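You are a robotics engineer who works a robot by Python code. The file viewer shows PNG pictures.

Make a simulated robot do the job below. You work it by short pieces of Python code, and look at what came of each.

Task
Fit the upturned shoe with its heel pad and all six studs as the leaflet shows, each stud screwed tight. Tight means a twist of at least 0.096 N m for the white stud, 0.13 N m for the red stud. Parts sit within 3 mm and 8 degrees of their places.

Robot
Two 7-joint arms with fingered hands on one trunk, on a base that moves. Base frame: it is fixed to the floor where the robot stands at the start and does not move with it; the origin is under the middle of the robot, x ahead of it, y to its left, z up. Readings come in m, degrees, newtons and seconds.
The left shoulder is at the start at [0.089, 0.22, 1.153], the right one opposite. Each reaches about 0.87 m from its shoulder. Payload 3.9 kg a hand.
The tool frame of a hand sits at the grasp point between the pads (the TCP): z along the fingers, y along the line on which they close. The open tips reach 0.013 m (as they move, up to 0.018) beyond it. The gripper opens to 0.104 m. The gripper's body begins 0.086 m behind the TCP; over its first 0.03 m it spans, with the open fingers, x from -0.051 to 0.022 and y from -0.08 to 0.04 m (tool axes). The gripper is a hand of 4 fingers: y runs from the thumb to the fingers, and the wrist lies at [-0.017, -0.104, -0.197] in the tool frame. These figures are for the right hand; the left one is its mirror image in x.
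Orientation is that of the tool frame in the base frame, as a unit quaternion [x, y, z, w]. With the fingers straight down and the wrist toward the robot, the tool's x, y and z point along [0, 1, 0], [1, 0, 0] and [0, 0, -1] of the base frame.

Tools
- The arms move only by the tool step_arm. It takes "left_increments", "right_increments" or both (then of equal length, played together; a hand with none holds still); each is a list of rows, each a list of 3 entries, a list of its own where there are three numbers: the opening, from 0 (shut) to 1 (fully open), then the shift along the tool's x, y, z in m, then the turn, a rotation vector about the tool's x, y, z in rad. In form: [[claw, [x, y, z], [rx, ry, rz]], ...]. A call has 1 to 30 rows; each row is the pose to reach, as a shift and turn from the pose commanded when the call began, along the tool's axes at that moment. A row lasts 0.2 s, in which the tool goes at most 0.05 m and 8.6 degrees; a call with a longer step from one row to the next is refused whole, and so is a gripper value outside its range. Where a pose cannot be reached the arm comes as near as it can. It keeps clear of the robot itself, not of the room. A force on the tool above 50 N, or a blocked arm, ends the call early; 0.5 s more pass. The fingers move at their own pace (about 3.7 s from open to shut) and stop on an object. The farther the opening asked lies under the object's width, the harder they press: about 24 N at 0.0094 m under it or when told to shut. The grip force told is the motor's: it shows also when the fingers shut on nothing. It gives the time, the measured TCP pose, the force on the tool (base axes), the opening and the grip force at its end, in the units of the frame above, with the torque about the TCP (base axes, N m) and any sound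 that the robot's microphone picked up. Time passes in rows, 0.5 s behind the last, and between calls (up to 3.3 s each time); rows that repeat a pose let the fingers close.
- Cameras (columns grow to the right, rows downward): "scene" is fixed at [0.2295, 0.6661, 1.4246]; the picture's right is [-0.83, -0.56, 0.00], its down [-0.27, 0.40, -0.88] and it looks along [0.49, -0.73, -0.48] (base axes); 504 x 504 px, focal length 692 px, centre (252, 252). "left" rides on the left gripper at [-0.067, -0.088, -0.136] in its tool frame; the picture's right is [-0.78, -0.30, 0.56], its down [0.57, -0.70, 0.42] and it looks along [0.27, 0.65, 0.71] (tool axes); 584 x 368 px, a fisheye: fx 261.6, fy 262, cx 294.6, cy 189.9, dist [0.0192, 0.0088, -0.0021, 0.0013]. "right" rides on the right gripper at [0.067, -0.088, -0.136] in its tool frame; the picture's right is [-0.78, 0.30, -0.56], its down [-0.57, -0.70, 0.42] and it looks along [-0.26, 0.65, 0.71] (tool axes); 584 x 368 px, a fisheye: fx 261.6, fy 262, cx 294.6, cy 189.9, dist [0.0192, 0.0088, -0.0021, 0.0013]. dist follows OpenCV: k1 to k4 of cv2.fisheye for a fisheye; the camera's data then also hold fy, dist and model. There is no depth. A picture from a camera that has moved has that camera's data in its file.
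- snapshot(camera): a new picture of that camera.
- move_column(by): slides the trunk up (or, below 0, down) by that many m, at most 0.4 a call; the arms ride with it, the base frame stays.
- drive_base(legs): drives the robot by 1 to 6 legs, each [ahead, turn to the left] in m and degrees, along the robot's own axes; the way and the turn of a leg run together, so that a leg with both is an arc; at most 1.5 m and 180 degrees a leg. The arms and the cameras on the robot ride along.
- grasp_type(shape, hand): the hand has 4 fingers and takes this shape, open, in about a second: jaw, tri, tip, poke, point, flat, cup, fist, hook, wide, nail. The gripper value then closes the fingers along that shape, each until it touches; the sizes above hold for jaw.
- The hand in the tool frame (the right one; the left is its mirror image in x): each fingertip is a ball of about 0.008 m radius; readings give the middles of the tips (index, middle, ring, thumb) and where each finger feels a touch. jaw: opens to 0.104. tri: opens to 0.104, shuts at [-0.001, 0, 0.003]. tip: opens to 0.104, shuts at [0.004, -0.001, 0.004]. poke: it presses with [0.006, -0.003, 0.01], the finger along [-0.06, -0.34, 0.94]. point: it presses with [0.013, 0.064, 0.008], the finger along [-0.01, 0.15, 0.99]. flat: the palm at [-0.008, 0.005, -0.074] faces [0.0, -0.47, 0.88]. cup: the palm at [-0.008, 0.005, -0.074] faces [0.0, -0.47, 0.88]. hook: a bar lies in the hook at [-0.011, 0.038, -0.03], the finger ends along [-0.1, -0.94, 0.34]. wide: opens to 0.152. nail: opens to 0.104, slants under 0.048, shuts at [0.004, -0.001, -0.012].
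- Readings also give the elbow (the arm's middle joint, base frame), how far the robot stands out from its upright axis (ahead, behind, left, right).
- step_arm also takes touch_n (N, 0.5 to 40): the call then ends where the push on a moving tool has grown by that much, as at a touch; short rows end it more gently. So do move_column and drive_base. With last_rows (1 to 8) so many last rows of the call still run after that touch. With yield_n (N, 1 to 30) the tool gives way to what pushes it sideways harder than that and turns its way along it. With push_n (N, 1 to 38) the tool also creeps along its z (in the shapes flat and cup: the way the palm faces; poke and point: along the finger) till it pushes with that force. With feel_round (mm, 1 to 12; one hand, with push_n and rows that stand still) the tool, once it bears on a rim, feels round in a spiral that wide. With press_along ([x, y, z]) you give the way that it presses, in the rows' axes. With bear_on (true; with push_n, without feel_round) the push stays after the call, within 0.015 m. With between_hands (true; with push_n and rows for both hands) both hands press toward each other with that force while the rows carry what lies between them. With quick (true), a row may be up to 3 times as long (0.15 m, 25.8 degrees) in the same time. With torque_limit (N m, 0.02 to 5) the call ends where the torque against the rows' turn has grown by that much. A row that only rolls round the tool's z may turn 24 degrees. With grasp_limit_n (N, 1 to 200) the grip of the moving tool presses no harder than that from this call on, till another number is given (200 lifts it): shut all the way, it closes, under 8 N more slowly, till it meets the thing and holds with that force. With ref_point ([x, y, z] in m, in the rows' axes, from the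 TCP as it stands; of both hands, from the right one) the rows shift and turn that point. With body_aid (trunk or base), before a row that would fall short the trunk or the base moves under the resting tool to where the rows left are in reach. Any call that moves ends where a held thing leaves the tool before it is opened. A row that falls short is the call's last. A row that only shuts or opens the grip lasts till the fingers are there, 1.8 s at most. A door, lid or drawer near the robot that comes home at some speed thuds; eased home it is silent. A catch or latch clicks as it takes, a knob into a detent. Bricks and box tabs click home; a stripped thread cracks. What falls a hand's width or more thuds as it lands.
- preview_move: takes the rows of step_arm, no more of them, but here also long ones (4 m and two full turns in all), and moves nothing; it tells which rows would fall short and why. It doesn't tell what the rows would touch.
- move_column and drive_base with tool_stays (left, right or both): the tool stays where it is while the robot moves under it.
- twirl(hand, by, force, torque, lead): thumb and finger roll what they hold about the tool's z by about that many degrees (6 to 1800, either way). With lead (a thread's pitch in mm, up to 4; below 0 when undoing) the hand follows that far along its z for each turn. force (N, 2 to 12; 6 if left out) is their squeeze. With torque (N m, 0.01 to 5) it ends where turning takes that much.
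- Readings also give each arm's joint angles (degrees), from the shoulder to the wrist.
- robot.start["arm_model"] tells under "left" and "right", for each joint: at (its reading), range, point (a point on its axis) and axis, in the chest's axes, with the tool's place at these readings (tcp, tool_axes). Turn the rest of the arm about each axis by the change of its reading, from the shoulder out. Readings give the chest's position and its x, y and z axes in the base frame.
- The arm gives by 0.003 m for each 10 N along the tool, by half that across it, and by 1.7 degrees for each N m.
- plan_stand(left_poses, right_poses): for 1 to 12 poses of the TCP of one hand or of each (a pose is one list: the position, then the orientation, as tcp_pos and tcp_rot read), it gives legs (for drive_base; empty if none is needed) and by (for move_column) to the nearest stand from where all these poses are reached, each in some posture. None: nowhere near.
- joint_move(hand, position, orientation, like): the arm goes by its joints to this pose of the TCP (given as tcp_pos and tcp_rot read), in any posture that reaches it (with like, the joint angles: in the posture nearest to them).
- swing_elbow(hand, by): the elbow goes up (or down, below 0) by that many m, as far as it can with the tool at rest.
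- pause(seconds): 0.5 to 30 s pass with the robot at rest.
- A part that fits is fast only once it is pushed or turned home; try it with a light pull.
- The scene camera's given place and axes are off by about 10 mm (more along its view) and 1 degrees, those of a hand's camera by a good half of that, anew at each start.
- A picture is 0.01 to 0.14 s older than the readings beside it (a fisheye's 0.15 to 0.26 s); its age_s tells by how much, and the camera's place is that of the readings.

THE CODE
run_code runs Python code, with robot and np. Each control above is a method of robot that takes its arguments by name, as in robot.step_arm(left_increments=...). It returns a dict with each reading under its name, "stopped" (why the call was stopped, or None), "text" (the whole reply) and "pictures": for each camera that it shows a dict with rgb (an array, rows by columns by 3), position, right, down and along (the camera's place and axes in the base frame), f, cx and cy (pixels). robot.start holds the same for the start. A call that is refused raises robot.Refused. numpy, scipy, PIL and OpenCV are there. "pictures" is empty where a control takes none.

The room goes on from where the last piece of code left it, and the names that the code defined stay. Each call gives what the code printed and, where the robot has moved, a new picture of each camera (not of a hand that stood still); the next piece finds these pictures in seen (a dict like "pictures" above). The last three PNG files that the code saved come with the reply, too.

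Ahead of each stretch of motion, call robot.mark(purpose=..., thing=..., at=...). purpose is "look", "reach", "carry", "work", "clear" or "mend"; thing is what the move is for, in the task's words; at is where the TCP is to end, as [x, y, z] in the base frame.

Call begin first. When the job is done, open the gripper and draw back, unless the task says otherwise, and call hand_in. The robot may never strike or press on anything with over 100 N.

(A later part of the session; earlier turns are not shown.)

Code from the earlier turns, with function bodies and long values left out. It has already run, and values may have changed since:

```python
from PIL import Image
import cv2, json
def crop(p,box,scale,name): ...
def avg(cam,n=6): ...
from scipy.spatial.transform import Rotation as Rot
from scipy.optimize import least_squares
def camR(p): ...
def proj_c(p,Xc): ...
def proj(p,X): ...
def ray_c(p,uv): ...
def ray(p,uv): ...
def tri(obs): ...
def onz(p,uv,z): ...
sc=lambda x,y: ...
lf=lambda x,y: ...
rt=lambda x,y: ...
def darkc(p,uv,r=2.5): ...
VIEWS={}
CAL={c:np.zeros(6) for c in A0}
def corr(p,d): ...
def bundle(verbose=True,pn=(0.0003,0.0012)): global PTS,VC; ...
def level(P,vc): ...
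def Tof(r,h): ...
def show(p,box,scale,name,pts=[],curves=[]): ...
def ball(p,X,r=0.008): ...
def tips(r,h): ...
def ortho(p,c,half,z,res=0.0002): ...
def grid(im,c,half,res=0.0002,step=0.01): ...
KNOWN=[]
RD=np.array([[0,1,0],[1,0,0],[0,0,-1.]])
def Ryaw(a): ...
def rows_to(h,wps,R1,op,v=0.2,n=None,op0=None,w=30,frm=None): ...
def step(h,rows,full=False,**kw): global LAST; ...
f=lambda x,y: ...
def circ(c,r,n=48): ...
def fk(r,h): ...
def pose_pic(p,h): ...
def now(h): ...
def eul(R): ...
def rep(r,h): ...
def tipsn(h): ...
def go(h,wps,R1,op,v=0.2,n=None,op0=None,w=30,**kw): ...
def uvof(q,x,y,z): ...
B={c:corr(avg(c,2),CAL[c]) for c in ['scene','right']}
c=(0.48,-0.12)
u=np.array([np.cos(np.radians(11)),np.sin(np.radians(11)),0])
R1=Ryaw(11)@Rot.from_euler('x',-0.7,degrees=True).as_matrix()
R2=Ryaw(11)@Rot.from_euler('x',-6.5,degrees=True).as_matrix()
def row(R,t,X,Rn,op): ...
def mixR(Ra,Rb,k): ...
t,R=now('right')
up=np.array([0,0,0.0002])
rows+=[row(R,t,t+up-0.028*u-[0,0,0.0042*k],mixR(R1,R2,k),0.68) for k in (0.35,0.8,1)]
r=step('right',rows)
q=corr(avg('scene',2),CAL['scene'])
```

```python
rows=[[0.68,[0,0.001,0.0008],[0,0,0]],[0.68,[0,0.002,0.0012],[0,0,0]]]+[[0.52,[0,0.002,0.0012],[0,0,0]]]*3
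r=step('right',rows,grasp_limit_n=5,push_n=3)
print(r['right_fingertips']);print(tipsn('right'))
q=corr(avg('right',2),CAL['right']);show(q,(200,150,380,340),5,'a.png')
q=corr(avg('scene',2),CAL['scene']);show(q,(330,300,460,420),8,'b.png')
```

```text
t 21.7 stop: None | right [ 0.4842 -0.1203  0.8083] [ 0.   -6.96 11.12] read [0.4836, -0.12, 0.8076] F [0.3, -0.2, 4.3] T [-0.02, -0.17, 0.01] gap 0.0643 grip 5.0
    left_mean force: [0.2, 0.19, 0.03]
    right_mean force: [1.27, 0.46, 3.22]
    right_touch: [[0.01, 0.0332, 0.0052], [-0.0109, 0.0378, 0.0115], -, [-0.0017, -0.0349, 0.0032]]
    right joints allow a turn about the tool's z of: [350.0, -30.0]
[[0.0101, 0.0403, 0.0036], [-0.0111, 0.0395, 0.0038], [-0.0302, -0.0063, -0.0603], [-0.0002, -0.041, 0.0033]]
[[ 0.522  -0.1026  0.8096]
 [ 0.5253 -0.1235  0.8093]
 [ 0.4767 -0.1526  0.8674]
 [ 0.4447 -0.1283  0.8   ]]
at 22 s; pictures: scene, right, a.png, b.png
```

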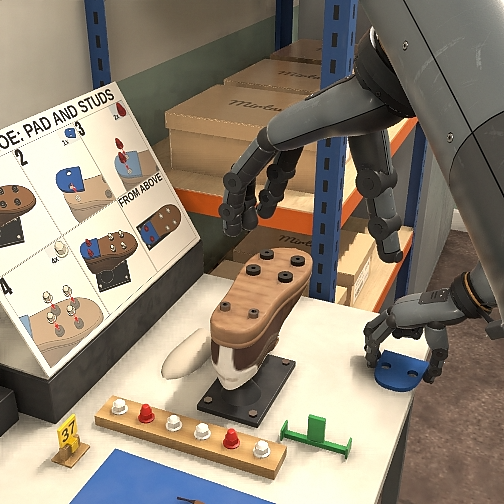

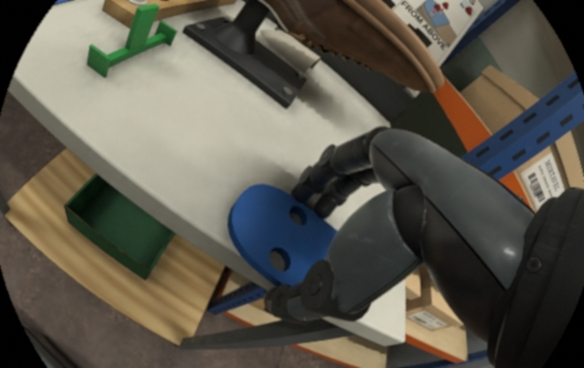

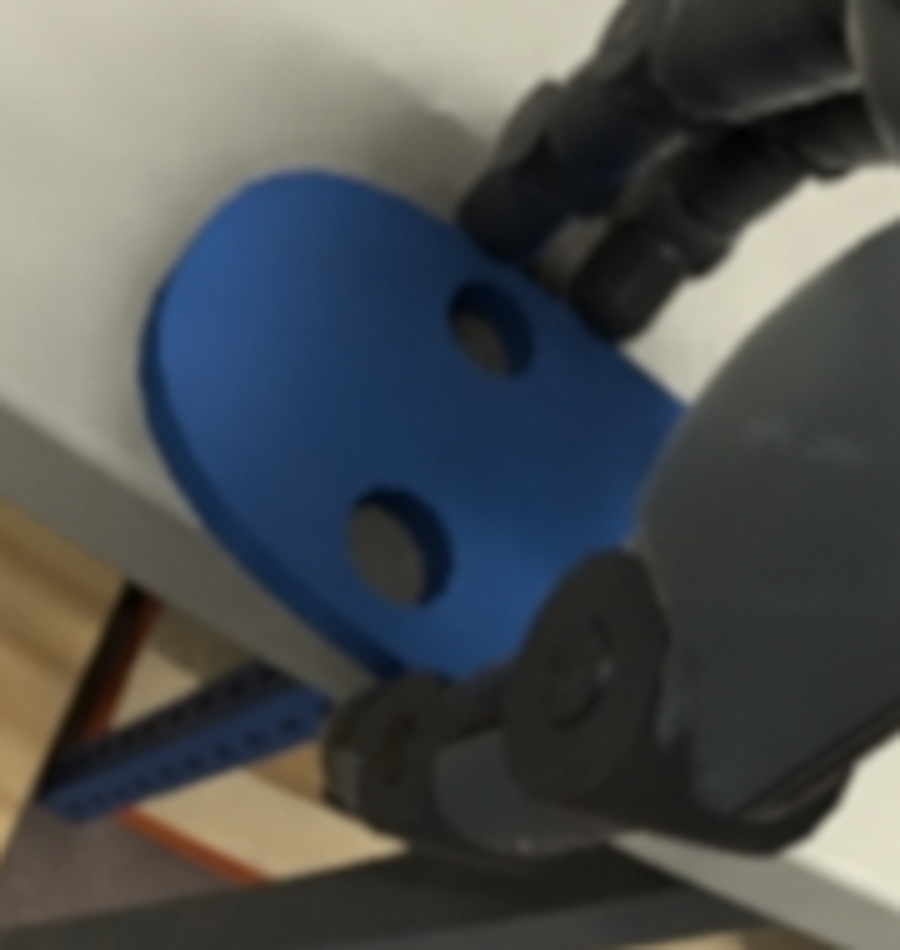

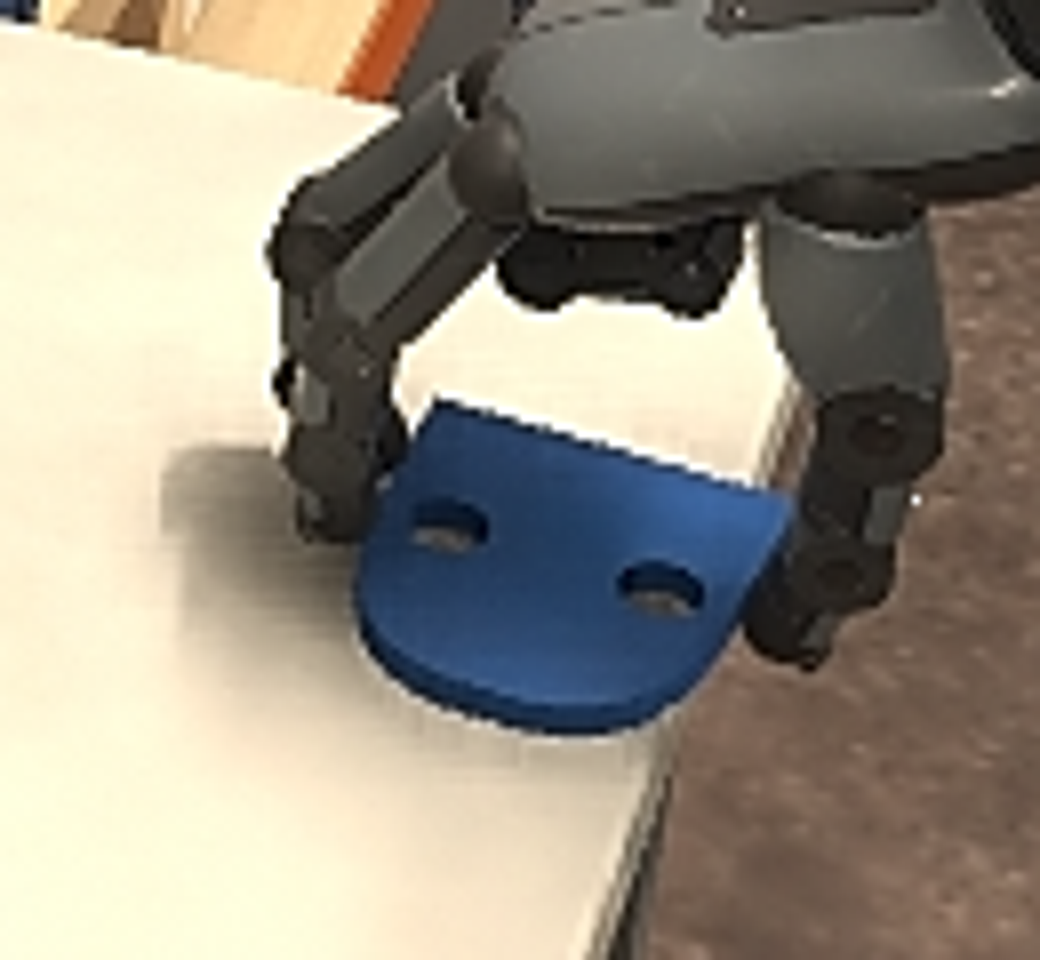

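```python
Gpad=avg('right',3);Gpose=now('right')
robot.mark(purpose='carry',thing='heel pad',at=[0.642,0.061,0.954])
t,R=now('right')
r=go('right',[t+[0,0,0.018],t+[0.01,0.003,0.022]],None,0.52,n=6)
print(r['right_fingertips'])
H1=avg('right',3)
a=show(Gpad,(200,150,380,340),4,None);b=show(H1,(200,150,380,340),4,None)
Image.fromarray(np.hstack([a,b])).save('a.png')
q=corr(avg('scene',2),CAL['scene']);show(q,(330,290,460,410),8,'b.png')
```

```text
t 23.3 stop: None | right [ 0.4921 -0.1182  0.8291] [ 0.07 -6.45 11.  ] read [0.4931, -0.1184, 0.8286] F [-0.3, 0.5, -0.3] T [0.03, 0.02, -0.03] gap 0.0642 grip 4.5
    right_touch: [[0.0101, 0.0343, 0.0048], [-0.0111, 0.033, 0.0052], -, [-0.0008, -0.0341, 0.0028]]
    right joints allow a turn about the tool's z of: [350.0, -30.0]
[[0.0101, 0.0403, 0.0036], [-0.0109, 0.0395, 0.004], [-0.0299, -0.0051, -0.062], [-0.0002, -0.041, 0.0033]]
at 23 s; pictures: scene, right, a.png, b.png
```

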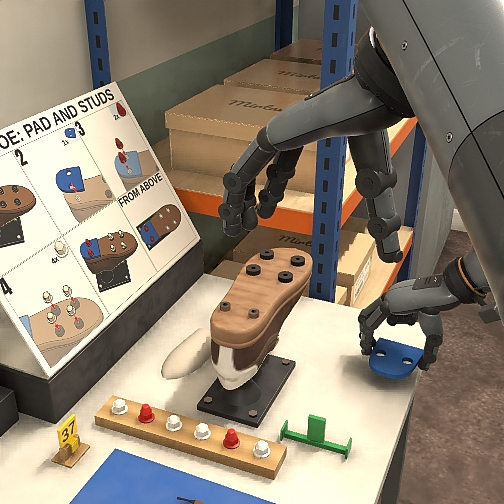

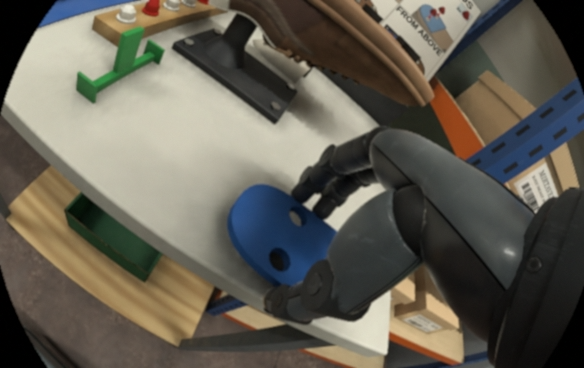

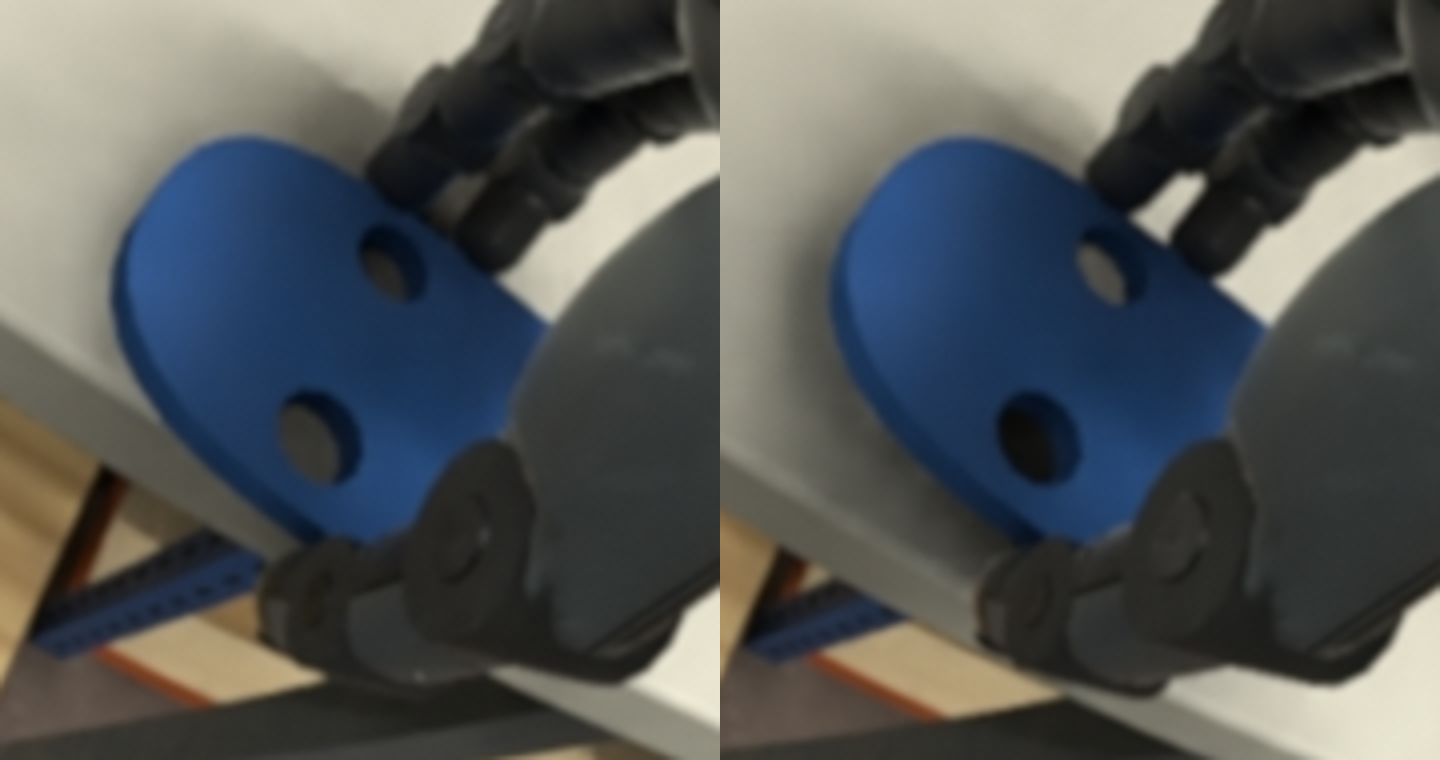

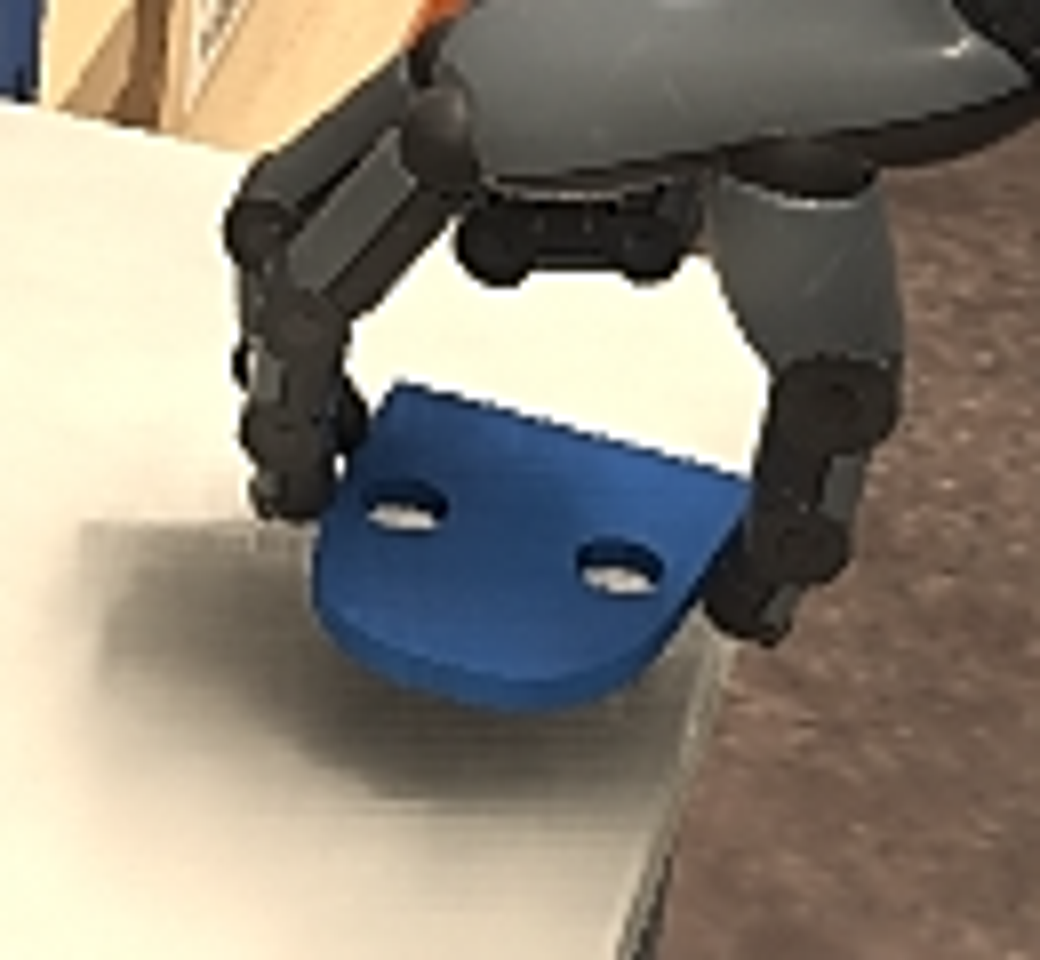

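```python
def padtool():
    q=corr(Gpad,CAL['right']);t,R=Gpose
    return [R.T@(onz(q,np.array([200,150])+np.array(uv)/4,0.806)-t) for uv in [(393,264),(319,437)]]
hF,hN=padtool();print(hF,hN,np.linalg.norm(hF-hN))
def padgoal():
    hF,hN=padtool();R=Gpose[1];d=R@(hF-hN);e=PTS['sHF']-PTS['sHN']
    Rn=Rot.from_euler('z',np.arctan2(e[1],e[0])-np.arctan2(d[1],d[0])).as_matrix()@R
    return (PTS['sHF']+PTS['sHN'])/2-Rn@(hF+hN)/2,Rn
Xg,Rg=padgoal();print(Xg,eul(Rg))
robot.mark(purpose='carry',thing='heel pad',at=Xg.tolist())
stop=Xg+np.array([0.003,-0.047,0.032])
rows=rows_to('right',[[0.52,-0.10,1.02],stop+[-0.035,-0.03,0.02],stop],Rg,0.52,v=0.16,frm=now('right'))
pv=robot.preview_move(right_increments=rows)['text'];print(pv)
if pv.startswith('every'):
    r=step('right',rows)
    H2=avg('right',3)
    show(H2,(170,130,380,340),5,'a.png')
```

```text
[0.0048 0.0215 0.0049] [ 0.0087 -0.0183  0.    ] 0.04027707603226947
[0.642  0.0605 0.9532] [ 0.   -6.96 15.84]
every row is in reach
right fingertips at the last pose, as now bent (base frame): [[0.68, 0.035, 0.986], [0.685, 0.015, 0.985], [0.641, -0.018, 1.046], [0.606, 0.003, 0.977]]
t 26.9 stop: None | right [0.6438 0.0153 0.986 ] [-0.07 -7.15 15.85] read [0.6432, 0.0157, 0.9848] F [-0.2, 0.1, -0.6] T [0.02, -0.02, -0.01] gap 0.0637 grip 4.4
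    right_touch: [[0.0104, 0.0343, 0.0052], [-0.0113, 0.0332, 0.0046], -, [-0.0013, -0.0345, 0.0027]]
    right joints allow a turn about the tool's z of: [120.0, -20.0]
at 27 s; pictures: scene, right, a.png
```

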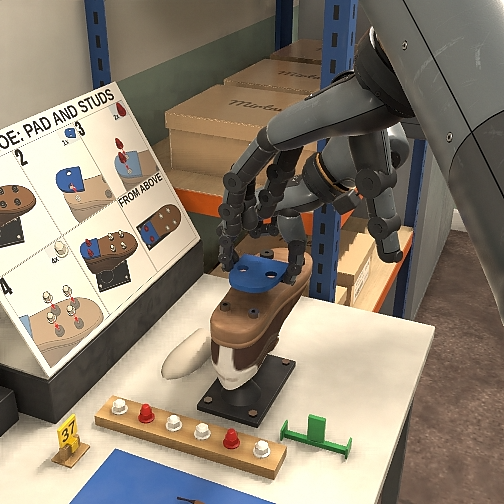

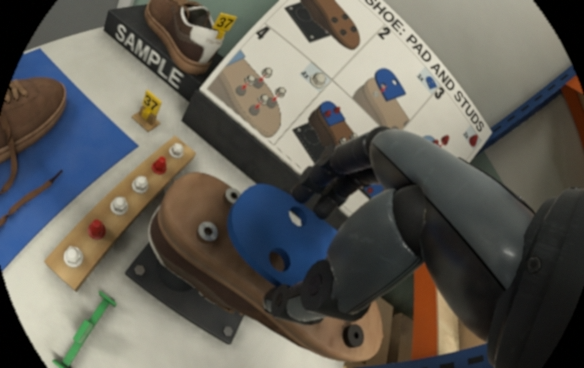

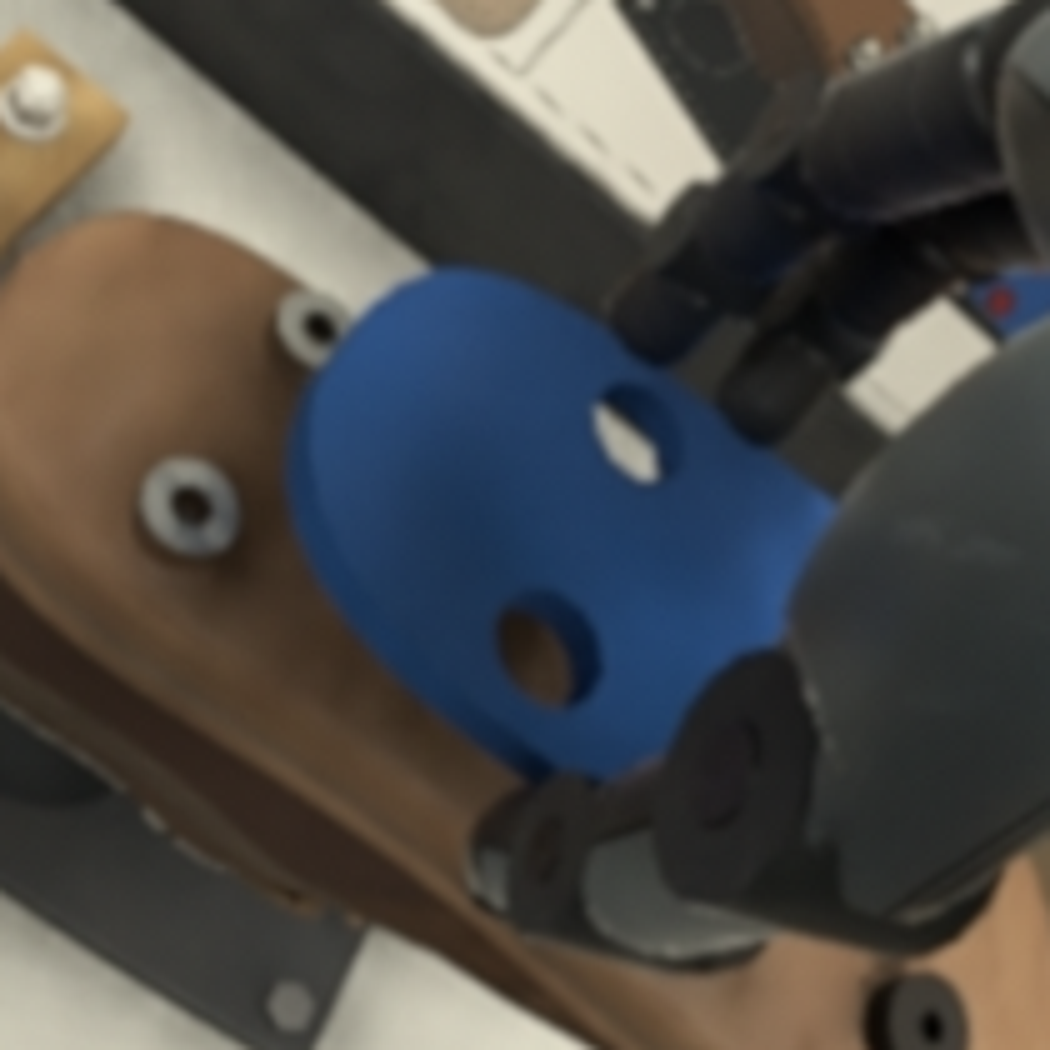

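```python
f=lambda x,y:np.array([170+x/5,130+y/5])
o={k:(darkc(H2,f(*uv),5),.25) for k,uv in dict(sHF=(319,327),sHN=(190,506),sFN=(932,1026)).items()}
print(o)
o['b2']=(f(291,1006),.5)
VIEWS['right3']=('right',H2,o);H2pose=now('right')
S2=avg('scene',3);L2=avg('left',3)
show(S2,(205,240,315,330),10,'a.png')
show(H2,(40,130,210,300),6,'b.png')
show(L2,(370,40,520,180),6,'c.png')
```

```text
{'sHF': (array([234.171 , 195.7778]), 0.25), 'sHN': (array([208.4648, 231.201 ]), 0.25), 'sFN': (array([356.4262, 335.5087]), 0.25)}
at 27 s; pictures: a.png, b.png, c.png
```

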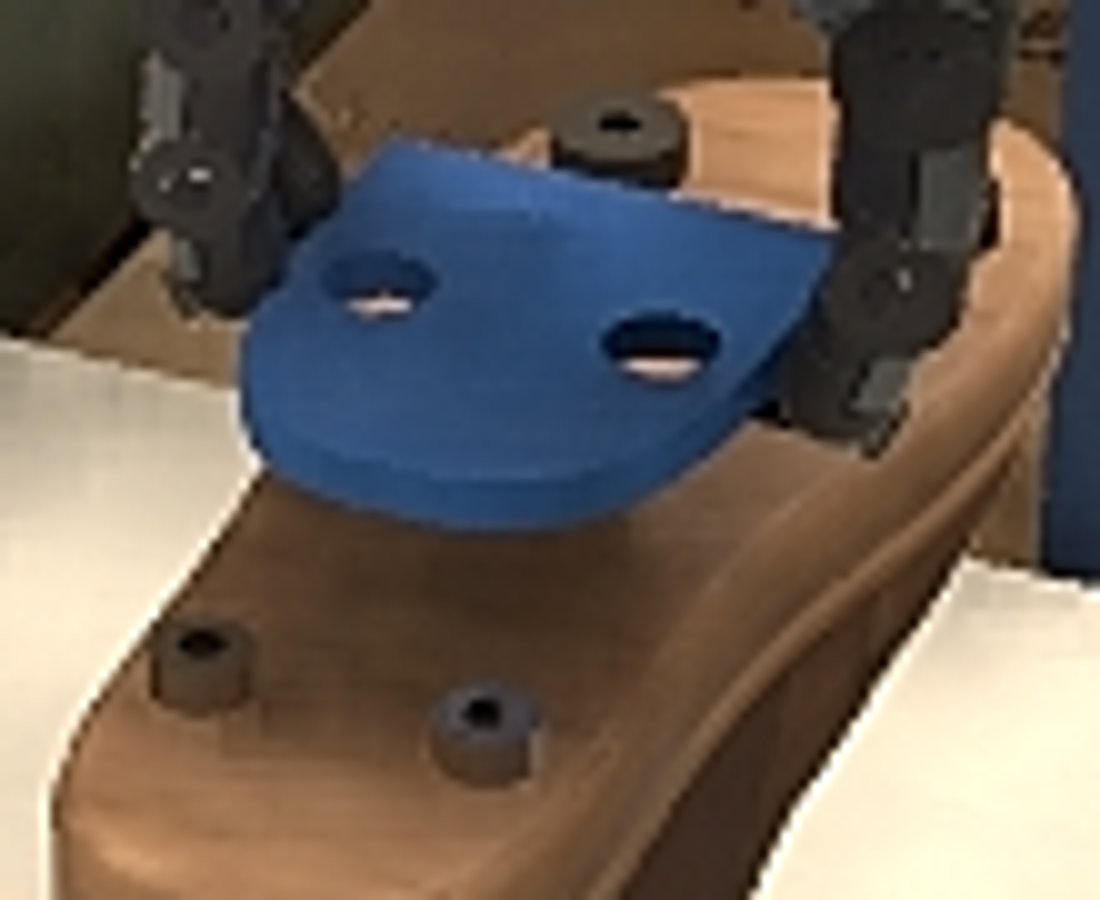

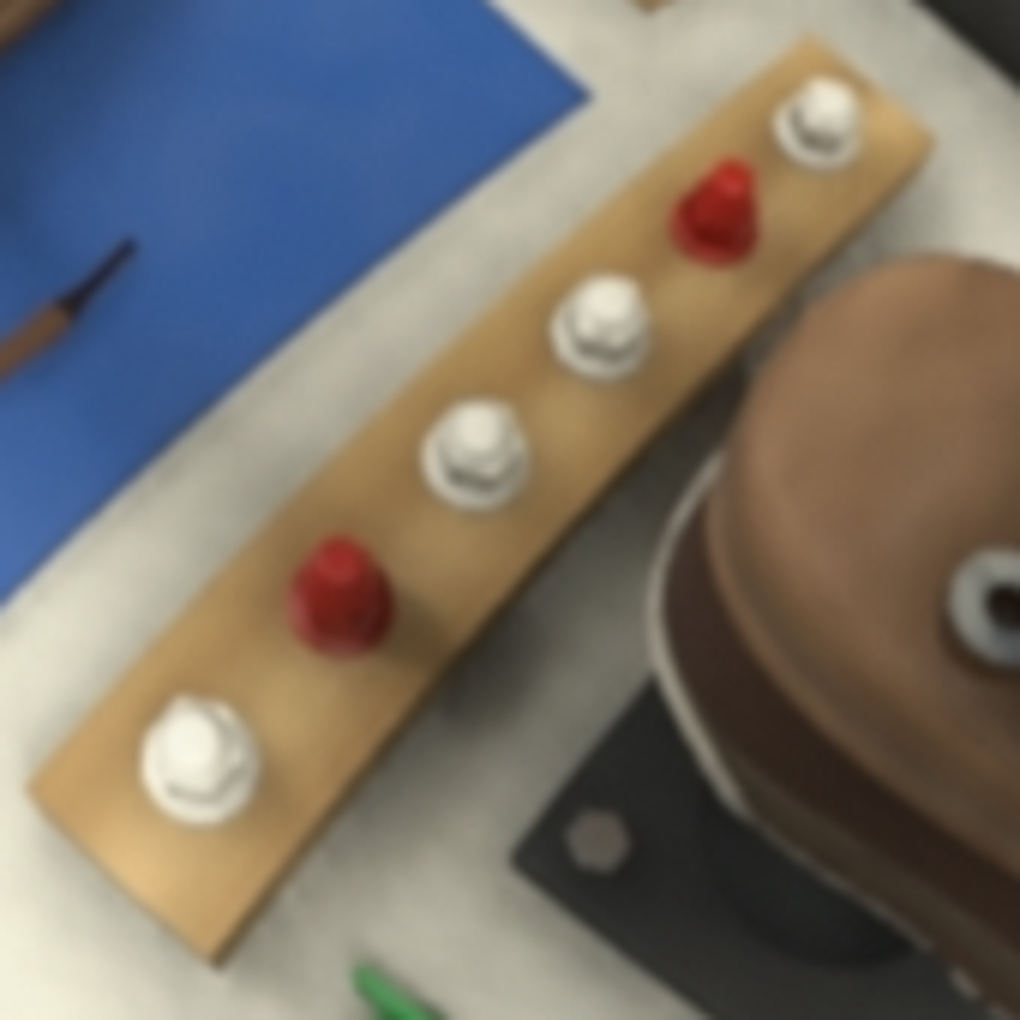

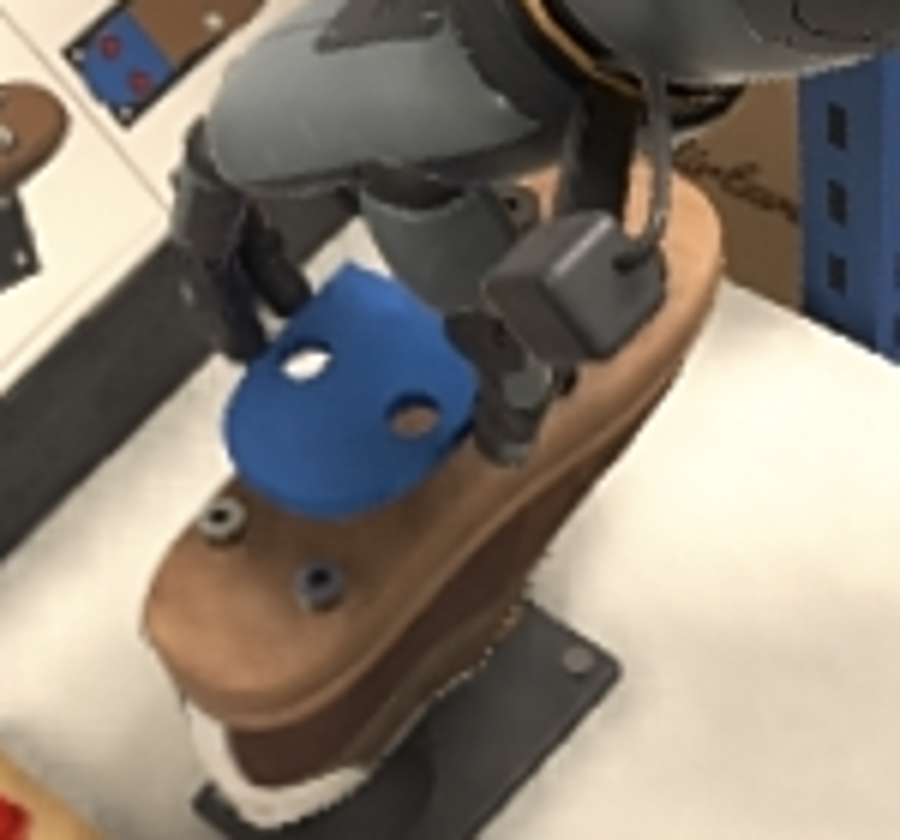

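```python
fs=lambda x,y:np.array([205+x/10,240+y/10]);fl=lambda x,y:np.array([370+x/6,40+y/6]);fr=lambda x,y:np.array([40+x/6,130+y/6])
VIEWS['scene0'][2].update({'hF':(fs(381,283),.3),'hN':(fs(661,346),.3),'hc':(fs(400,137),.6)})
VIEWS['left1']=('left',L2,{'hF':(fl(307,360),.3),'hN':(fl(413,415),.3),'hc':(fl(349,262),.6),'sHF':(darkc(L2,fl(221,516)),.25),'sHN':(darkc(L2,fl(319,579)),.25),'b2':(fl(577,660),.5)})
VIEWS['right3'][2].update({'hF':(f(637,431),.4),'hN':(f(548,649),.4),'W1':(fr(830,103),.7),'R1':(fr(735,178),.6),'W2':(fr(609,303),.7),'W3':(fr(480,430),.7),'R2':(fr(338,558),.6),'W4':(fr(191,740),.7),'b1':(fr(597,840),.4),'rk2':(fr(27,792),.5),'rk1':(fr(211,955),.6)})
KNOWN[:]=[(a,b,c,3.0) for a,b,c,d in KNOWN]
bundle(pn=(0.0002,0.0006))
print(PTS['sHF']-PTS['hF'],PTS['sHN']-PTS['hN'])
t,R=H2pose;print(R.T@(PTS['hF']-t),R.T@(PTS['hN']-t),padtool())
print(padgoal()[0]-t,eul(padgoal()[1]))
```

```text
scene0 rms 0.2 {}
left0 rms 0.5 {'rk1': [-0.1, -1.3]}
right0 rms 0.32 {}
right1 rms 0.29 {}
right2 rms 0.68 {'b2': [1.7, -0.4]}
right3 rms 0.21 {}
left1 rms 0.23 {}
scene [ 0.0016 -0.0019 -0.0199  0.0048  0.01   -0.0019] [0.0025 0.0023 0.002  0.0026 0.0031 0.0022]
left [ 0.0007  0.0022  0.0108  0.0044 -0.0077 -0.0004] [0.0014 0.0014 0.0017 0.0032 0.0039 0.0024]
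right [-0.0011 -0.0011  0.0016 -0.008   0.005   0.008 ] [0.001  0.0009 0.001  0.0026 0.0017 0.0015]
R1 [0.7107 0.1779 0.8359] [0.0016 0.0013 0.0011]
R2 [0.5933 0.1538 0.8359] [0.0013 0.0011 0.0011]
W1 [0.7494 0.1863 0.83  ] [0.0017 0.0014 0.0009]
W2 [0.671  0.1703 0.83  ] [0.0015 0.0012 0.0009]
W3 [0.6321 0.1617 0.83  ] [0.0014 0.0011 0.0009]
W4 [0.5537 0.1457 0.83  ] [0.0012 0.001  0.0009]
b1 [0.6037 0.0906 0.8125] [0.0013 0.0011 0.0009]
b2 [ 0.6249 -0.0287  0.8124] [0.0014 0.0012 0.0009]
b3 [0.669  0.1015 0.8125] [0.0017 0.0013 0.0012]
hF [0.6626 0.0262 0.9835] [0.0013 0.0011 0.001 ]
hN [0.6242 0.0184 0.9827] [0.0013 0.0011 0.001 ]
hc [ 0.6827 -0.0079  0.9836] [0.0023 0.0024 0.002 ]
pF [ 0.5291 -0.0173  0.8062] [0.0014 0.0012 0.0007]
pN [ 0.4891 -0.017   0.8062] [0.0014 0.0011 0.0007]
pcF [ 0.542  -0.0545  0.8061] [0.0015 0.0012 0.0007]
pcN [ 0.4744 -0.0535  0.8061] [0.0014 0.0012 0.0007]
qF [ 0.5426 -0.1018  0.8062] [0.0014 0.0012 0.0007]
qN [ 0.5037 -0.1111  0.8062] [0.0013 0.0011 0.0007]
qcF [ 0.565  -0.1338  0.8062] [0.0015 0.0013 0.0007]
rk1 [0.5344 0.1195 0.8133] [0.0013 0.001  0.001 ]
rk2 [0.5253 0.1613 0.814 ] [0.0012 0.001  0.001 ]
sFF [ 0.6916 -0.0786  0.9515] [0.0014 0.0012 0.0008]
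sFN [ 0.6444 -0.087   0.9515] [0.0013 0.0011 0.0008]
sHF [0.6614 0.0697 0.9511] [0.0012 0.001  0.0008]
sHN [0.6219 0.0625 0.9511] [0.0012 0.001  0.0008]
sMF [ 0.6828 -0.0292  0.9514] [0.0013 0.0011 0.0008]
sMN [ 0.6357 -0.0377  0.9515] [0.0013 0.0011 0.0008]
[-0.0012  0.0435 -0.0324] [-0.0023  0.0441 -0.0316]
[0.0054 0.0206 0.0051] [ 0.0083 -0.0182  0.001 ] [array([0.0047, 0.0213, 0.0049]), array([ 0.0086, -0.0183,  0.    ])]
[-0.002   0.0439 -0.0327] [ 0.   -6.96 15.91]
at 27 s; pictures: none, as the robot has not moved
```

```python
t,R=H2pose
Xg=t+np.array([-0.0019,0.0438,-0.0323]);Rg=Rot.from_euler('xyz',[0,-6.8,15.3],degrees=True).as_matrix()@RD
r=go('right',[Xg+[0,-0.003,0.028],Xg+[0,0,0.0105]],Rg,0.52,v=0.08)
print(now('right')[0]-Xg)
t2,R2=now('right')
hs=[t2+R2@(R.T@(PTS[k]-t)) for k in ['hF','hN']];print(hs[0]-PTS['sHF'],hs[1]-PTS['sHN'])
cv=[circ([*PTS[k][:2],h[2]],.0075) for k,h in zip(['sHF','sHN'],hs)]
show(corr(avg('scene',2),CAL['scene']),(190,260,300,350),10,'a.png',curves=cv)
show(corr(avg('right',2),CAL['right']),(200,150,380,340),5,'b.png',curves=cv)
```

```text
t 28.5 stop: None | right [0.6435 0.0577 0.9629] [-0.11 -7.03 15.29] read [0.6434, 0.0589, 0.9634] F [-0.6, 1.0, -0.1] T [0.04, -0.02, 0.05] gap 0.0637 grip 5.2
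    right_touch: [[0.0105, 0.0345, 0.0056], [-0.011, 0.0337, 0.0047], -, [-0.0002, -0.0339, 0.0029]]
    right joints allow a turn about the tool's z of: [100.0, -20.0]
[ 0.0016 -0.0014  0.0092]
[ 0.001  -0.0013  0.0093] [ 0.0021 -0.0015  0.0086]
at 29 s; pictures: scene, right, a.png, b.png
```

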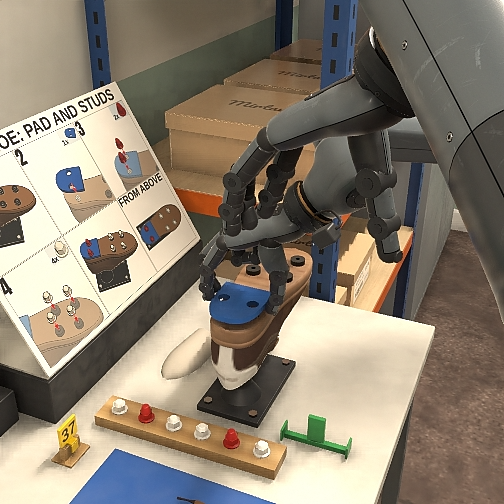

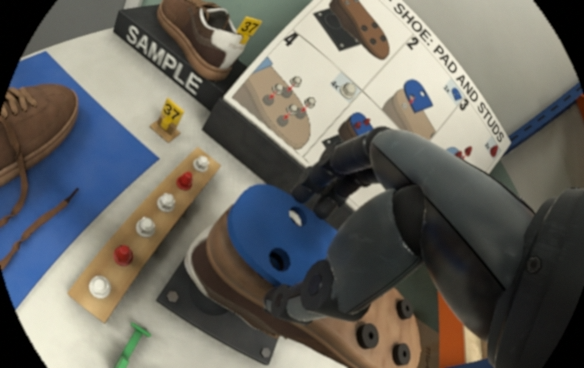

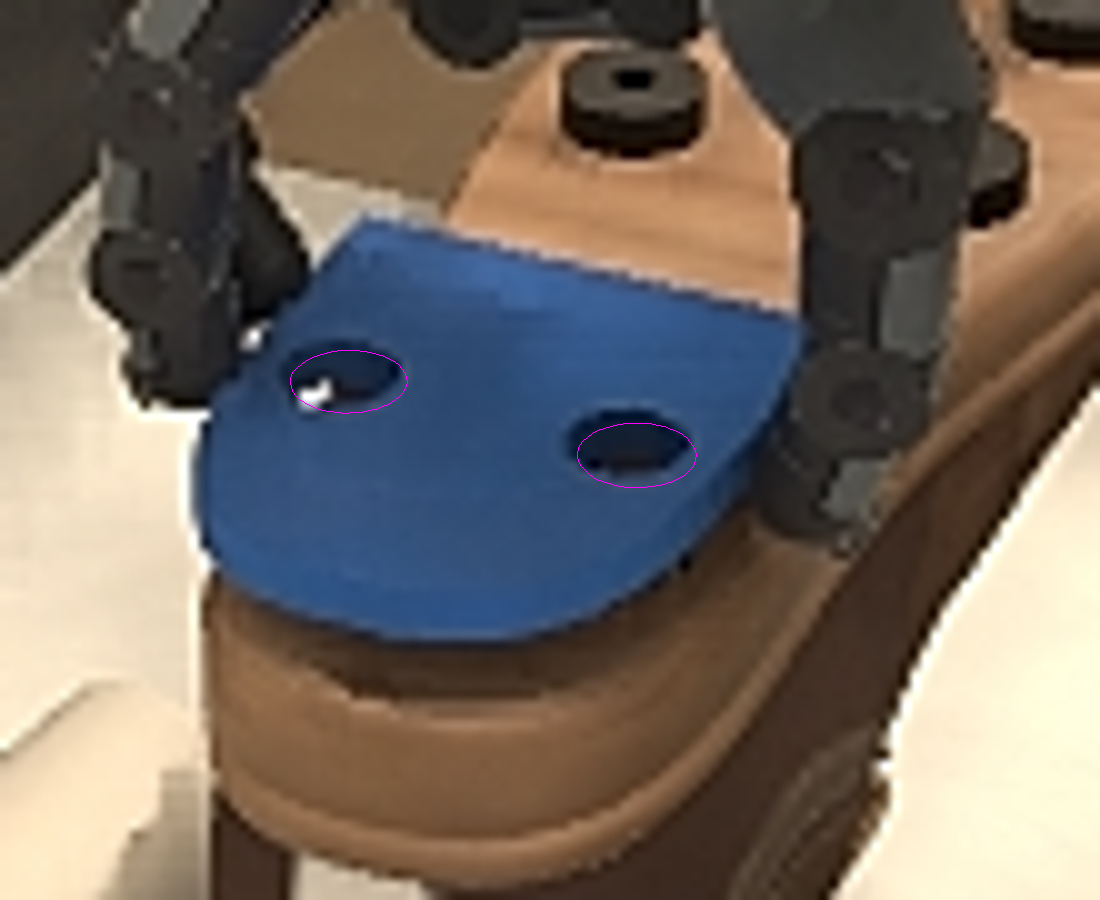

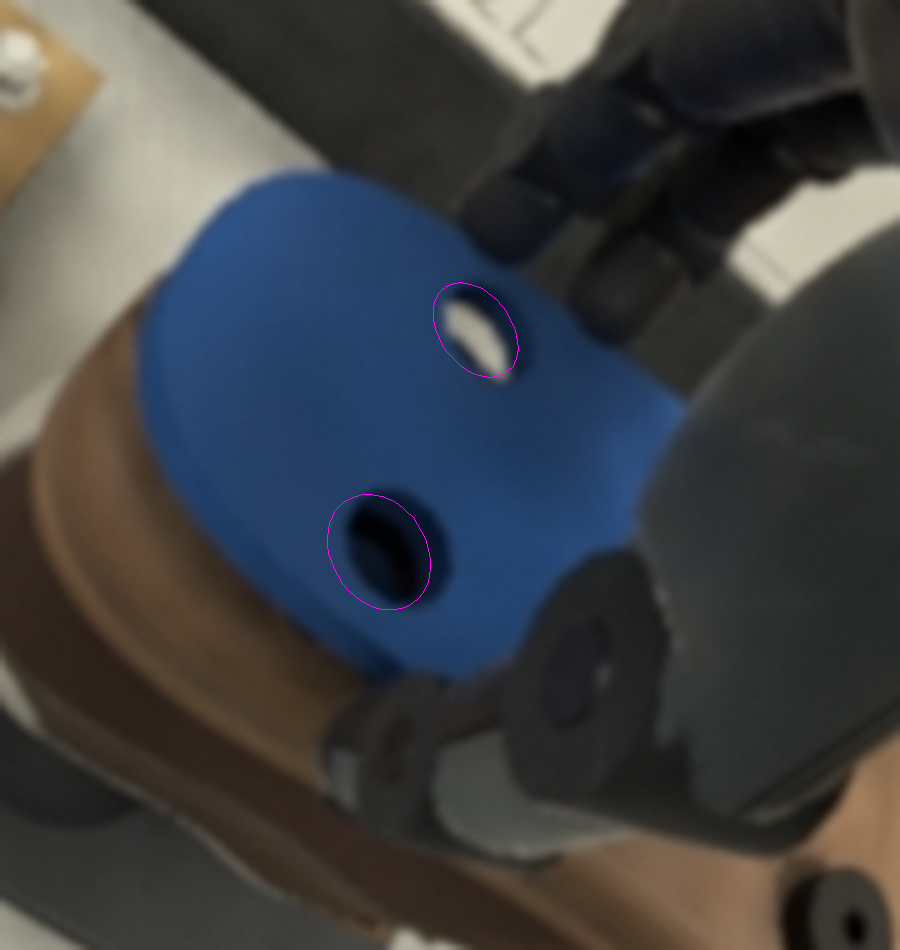

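```python
H3=avg('right',3)
Xg=Xg+[0,0.0003,0]
r=go('right',[Xg+[0,0,0.0075]],Rg,0.52,n=2)
e=now('right')[0]-Xg;print(e)
if np.hypot(*e[:2])<0.0008:
    r=go('right',[Xg+[0,0,-0.001]],None,0.52,n=5,touch_n=1.5)
    print(now('right')[0]-Xg)
t2,R2=now('right')
hs=[t2+R2@(R.T@(PTS[k]-t)) for k in ['hF','hN']];print(hs[0]-PTS['sHF'],hs[1]-PTS['sHN'])
cv=[circ([*PTS[k][:2],h[2]],.0075) for k,h in zip(['sHF','sHN'],hs)]
show(corr(avg('scene',2),CAL['scene']),(190,260,300,350),10,'a.png',curves=cv)
show(corr(avg('right',2),CAL['right']),(200,150,380,340),5,'b.png',curves=cv)
```

```text
t 29.2 stop: None | right [0.6411 0.0608 0.9599] [ 0.27 -6.48 15.35] read [0.6409, 0.0611, 0.9612] F [0.2, 0.2, 0.6] T [0.0, 0.0, -0.02] gap 0.0637 grip 4.8
    right_touch: [[0.0107, 0.0333, 0.005], [-0.0111, 0.033, 0.005], -, [-0.0014, -0.0343, 0.003]]
    right joints allow a turn about the tool's z of: [100.0, -20.0]
[-0.0008  0.0015  0.0062]
[-0.0015  0.002   0.0061] [-0.0004  0.0016  0.0058]
at 29 s; pictures: scene, a.png, b.png
```

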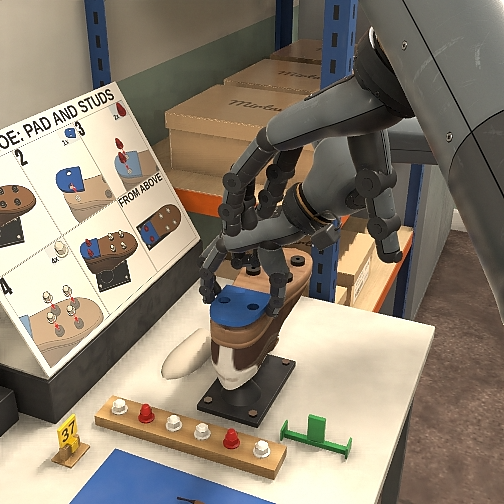

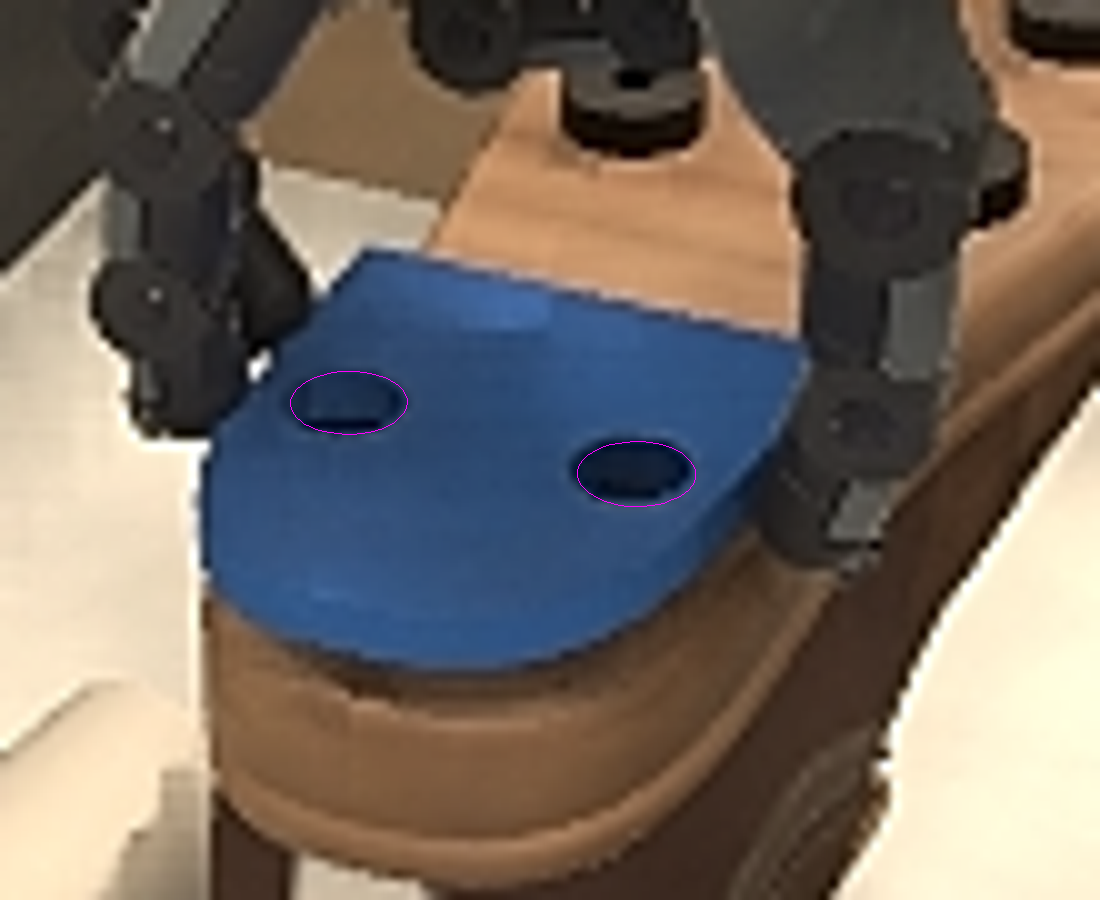

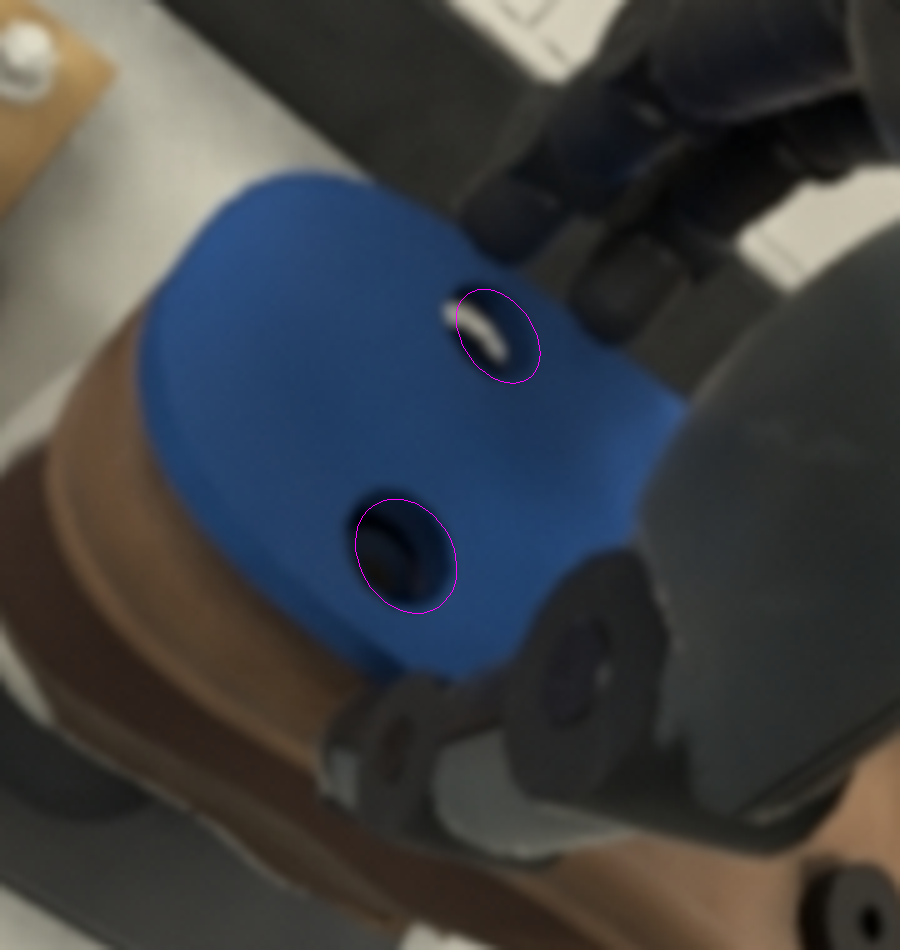

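```python
H4=avg('right',3)
def gray(p): return np.clip(np.asarray(p['rgb'],float).mean(2),0,255).astype(np.uint8)
def track(p0,p1,uv0,guess,win=15):
    a=(np.array(uv0)-.5).astype(np.float32).reshape(-1,1,2);b=(np.array(guess)-.5).astype(np.float32).reshape(-1,1,2)
    b,st,err=cv2.calcOpticalFlowPyrLK(gray(p0),gray(p1),a,b,winSize=(win,win),maxLevel=1,flags=cv2.OPTFLOW_USE_INITIAL_FLOW,criteria=(3,50,0.001))
    return b.reshape(-1,2)+.5
def pnp(q,X,uv,sig=0.3,pr=(0.003,0.01)):
    s=least_squares(lambda d:np.r_[((proj(corr(q,d),X)-uv)/np.reshape(sig,(-1,1))).ravel(),d[:3]/pr[0],d[3:]/pr[1]],np.zeros(6),x_scale=1e-3)
    q2=corr(q,s.x);return q2,proj(q2,X)-uv,s.x
ks=['W1','R1','W2','W3','R2','W4','b1','b2'];ss=['sFF','sFN','sMN']
X=np.array([PTS[k] for k in ks+ss])
for p in (H3,H4):
    q=corr(p,CAL['right']);g_=proj(q,X)
    uv=np.vstack([track(H2,p,proj(VC['right3'],X[:8]),g_[:8],13),[darkc(p,a,4) for a in g_[8:]]])
    print((uv-g_).T.round(1))
    q2,e,d=pnp(q,X,uv,np.r_[[.6]*6,.3,.3,.25,.25,.25]);print(e.T.round(1),d)
    # holes, carried with the camera
    for k in 'FN':
        hc=camR(VC['right3']).T@(PTS['h'+k]-VC['right3']['position']);print(k,q2['position']+camR(q2)@hc-PTS['sH'+k])
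```

```text
[[ 1.4  1.6  0.6  0.8  4.2  1.1  2.1  1.2  0.3  0.4  0.9]
 [ 1.9 -1.5  1.8  1.4 -3.6  2.2  2.   1.   1.4  1.2  1.7]]
[[ 0.2  0.   1.1  1.  -2.3  0.8 -0.5 -0.2  0.1 -0.   0.2]
 [-0.8  2.7 -0.7 -0.3  4.7 -1.1 -1.  -0.1  0.2  0.  -0.2]] [-0.0022 -0.0018 -0.001   0.0003  0.0014 -0.0049]
F [0.0003 0.0014 0.0099]
N [0.0014 0.001  0.0091]
[[-1.3 -0.6 -1.3 -2.2  1.9 -1.2 -0.8 -1.5 -2.  -2.1 -2.3]
 [ 1.3 -3.2  1.4  0.9 -4.2  1.1  1.2  0.7  1.3  1.5  1.9]]
[[ 0.7 -0.1  0.5  1.3 -2.8  0.3 -0.3 -0.2  0.1 -0.1  0.3]
 [-1.   3.5 -1.1 -0.6  4.5 -0.9 -0.9 -0.2  0.3 -0.  -0.3]] [ 0.0001 -0.0017 -0.0003 -0.0017  0.0028 -0.006 ]
F [-0.0008  0.0024  0.0075]
N [0.0003 0.002  0.0072]
at 29 s; pictures: none, as the robot has not moved
```

```python
def enh(p,gam=0.45):
    q=dict(p);q['rgb']=255*(np.clip(p['rgb'],0,255)/255)**gam;return q
H4=avg('right',8);L4=avg('left',4);S4=avg('scene',6)
show(enh(H4),(255,195,320,285),12,'a.png')
show(L4,(370,60,500,190),7,'b.png')
show(H4,(60,130,440,368),3.5,'c.png')
```

```text
at 29 s; pictures: a.png, b.png, c.png
```

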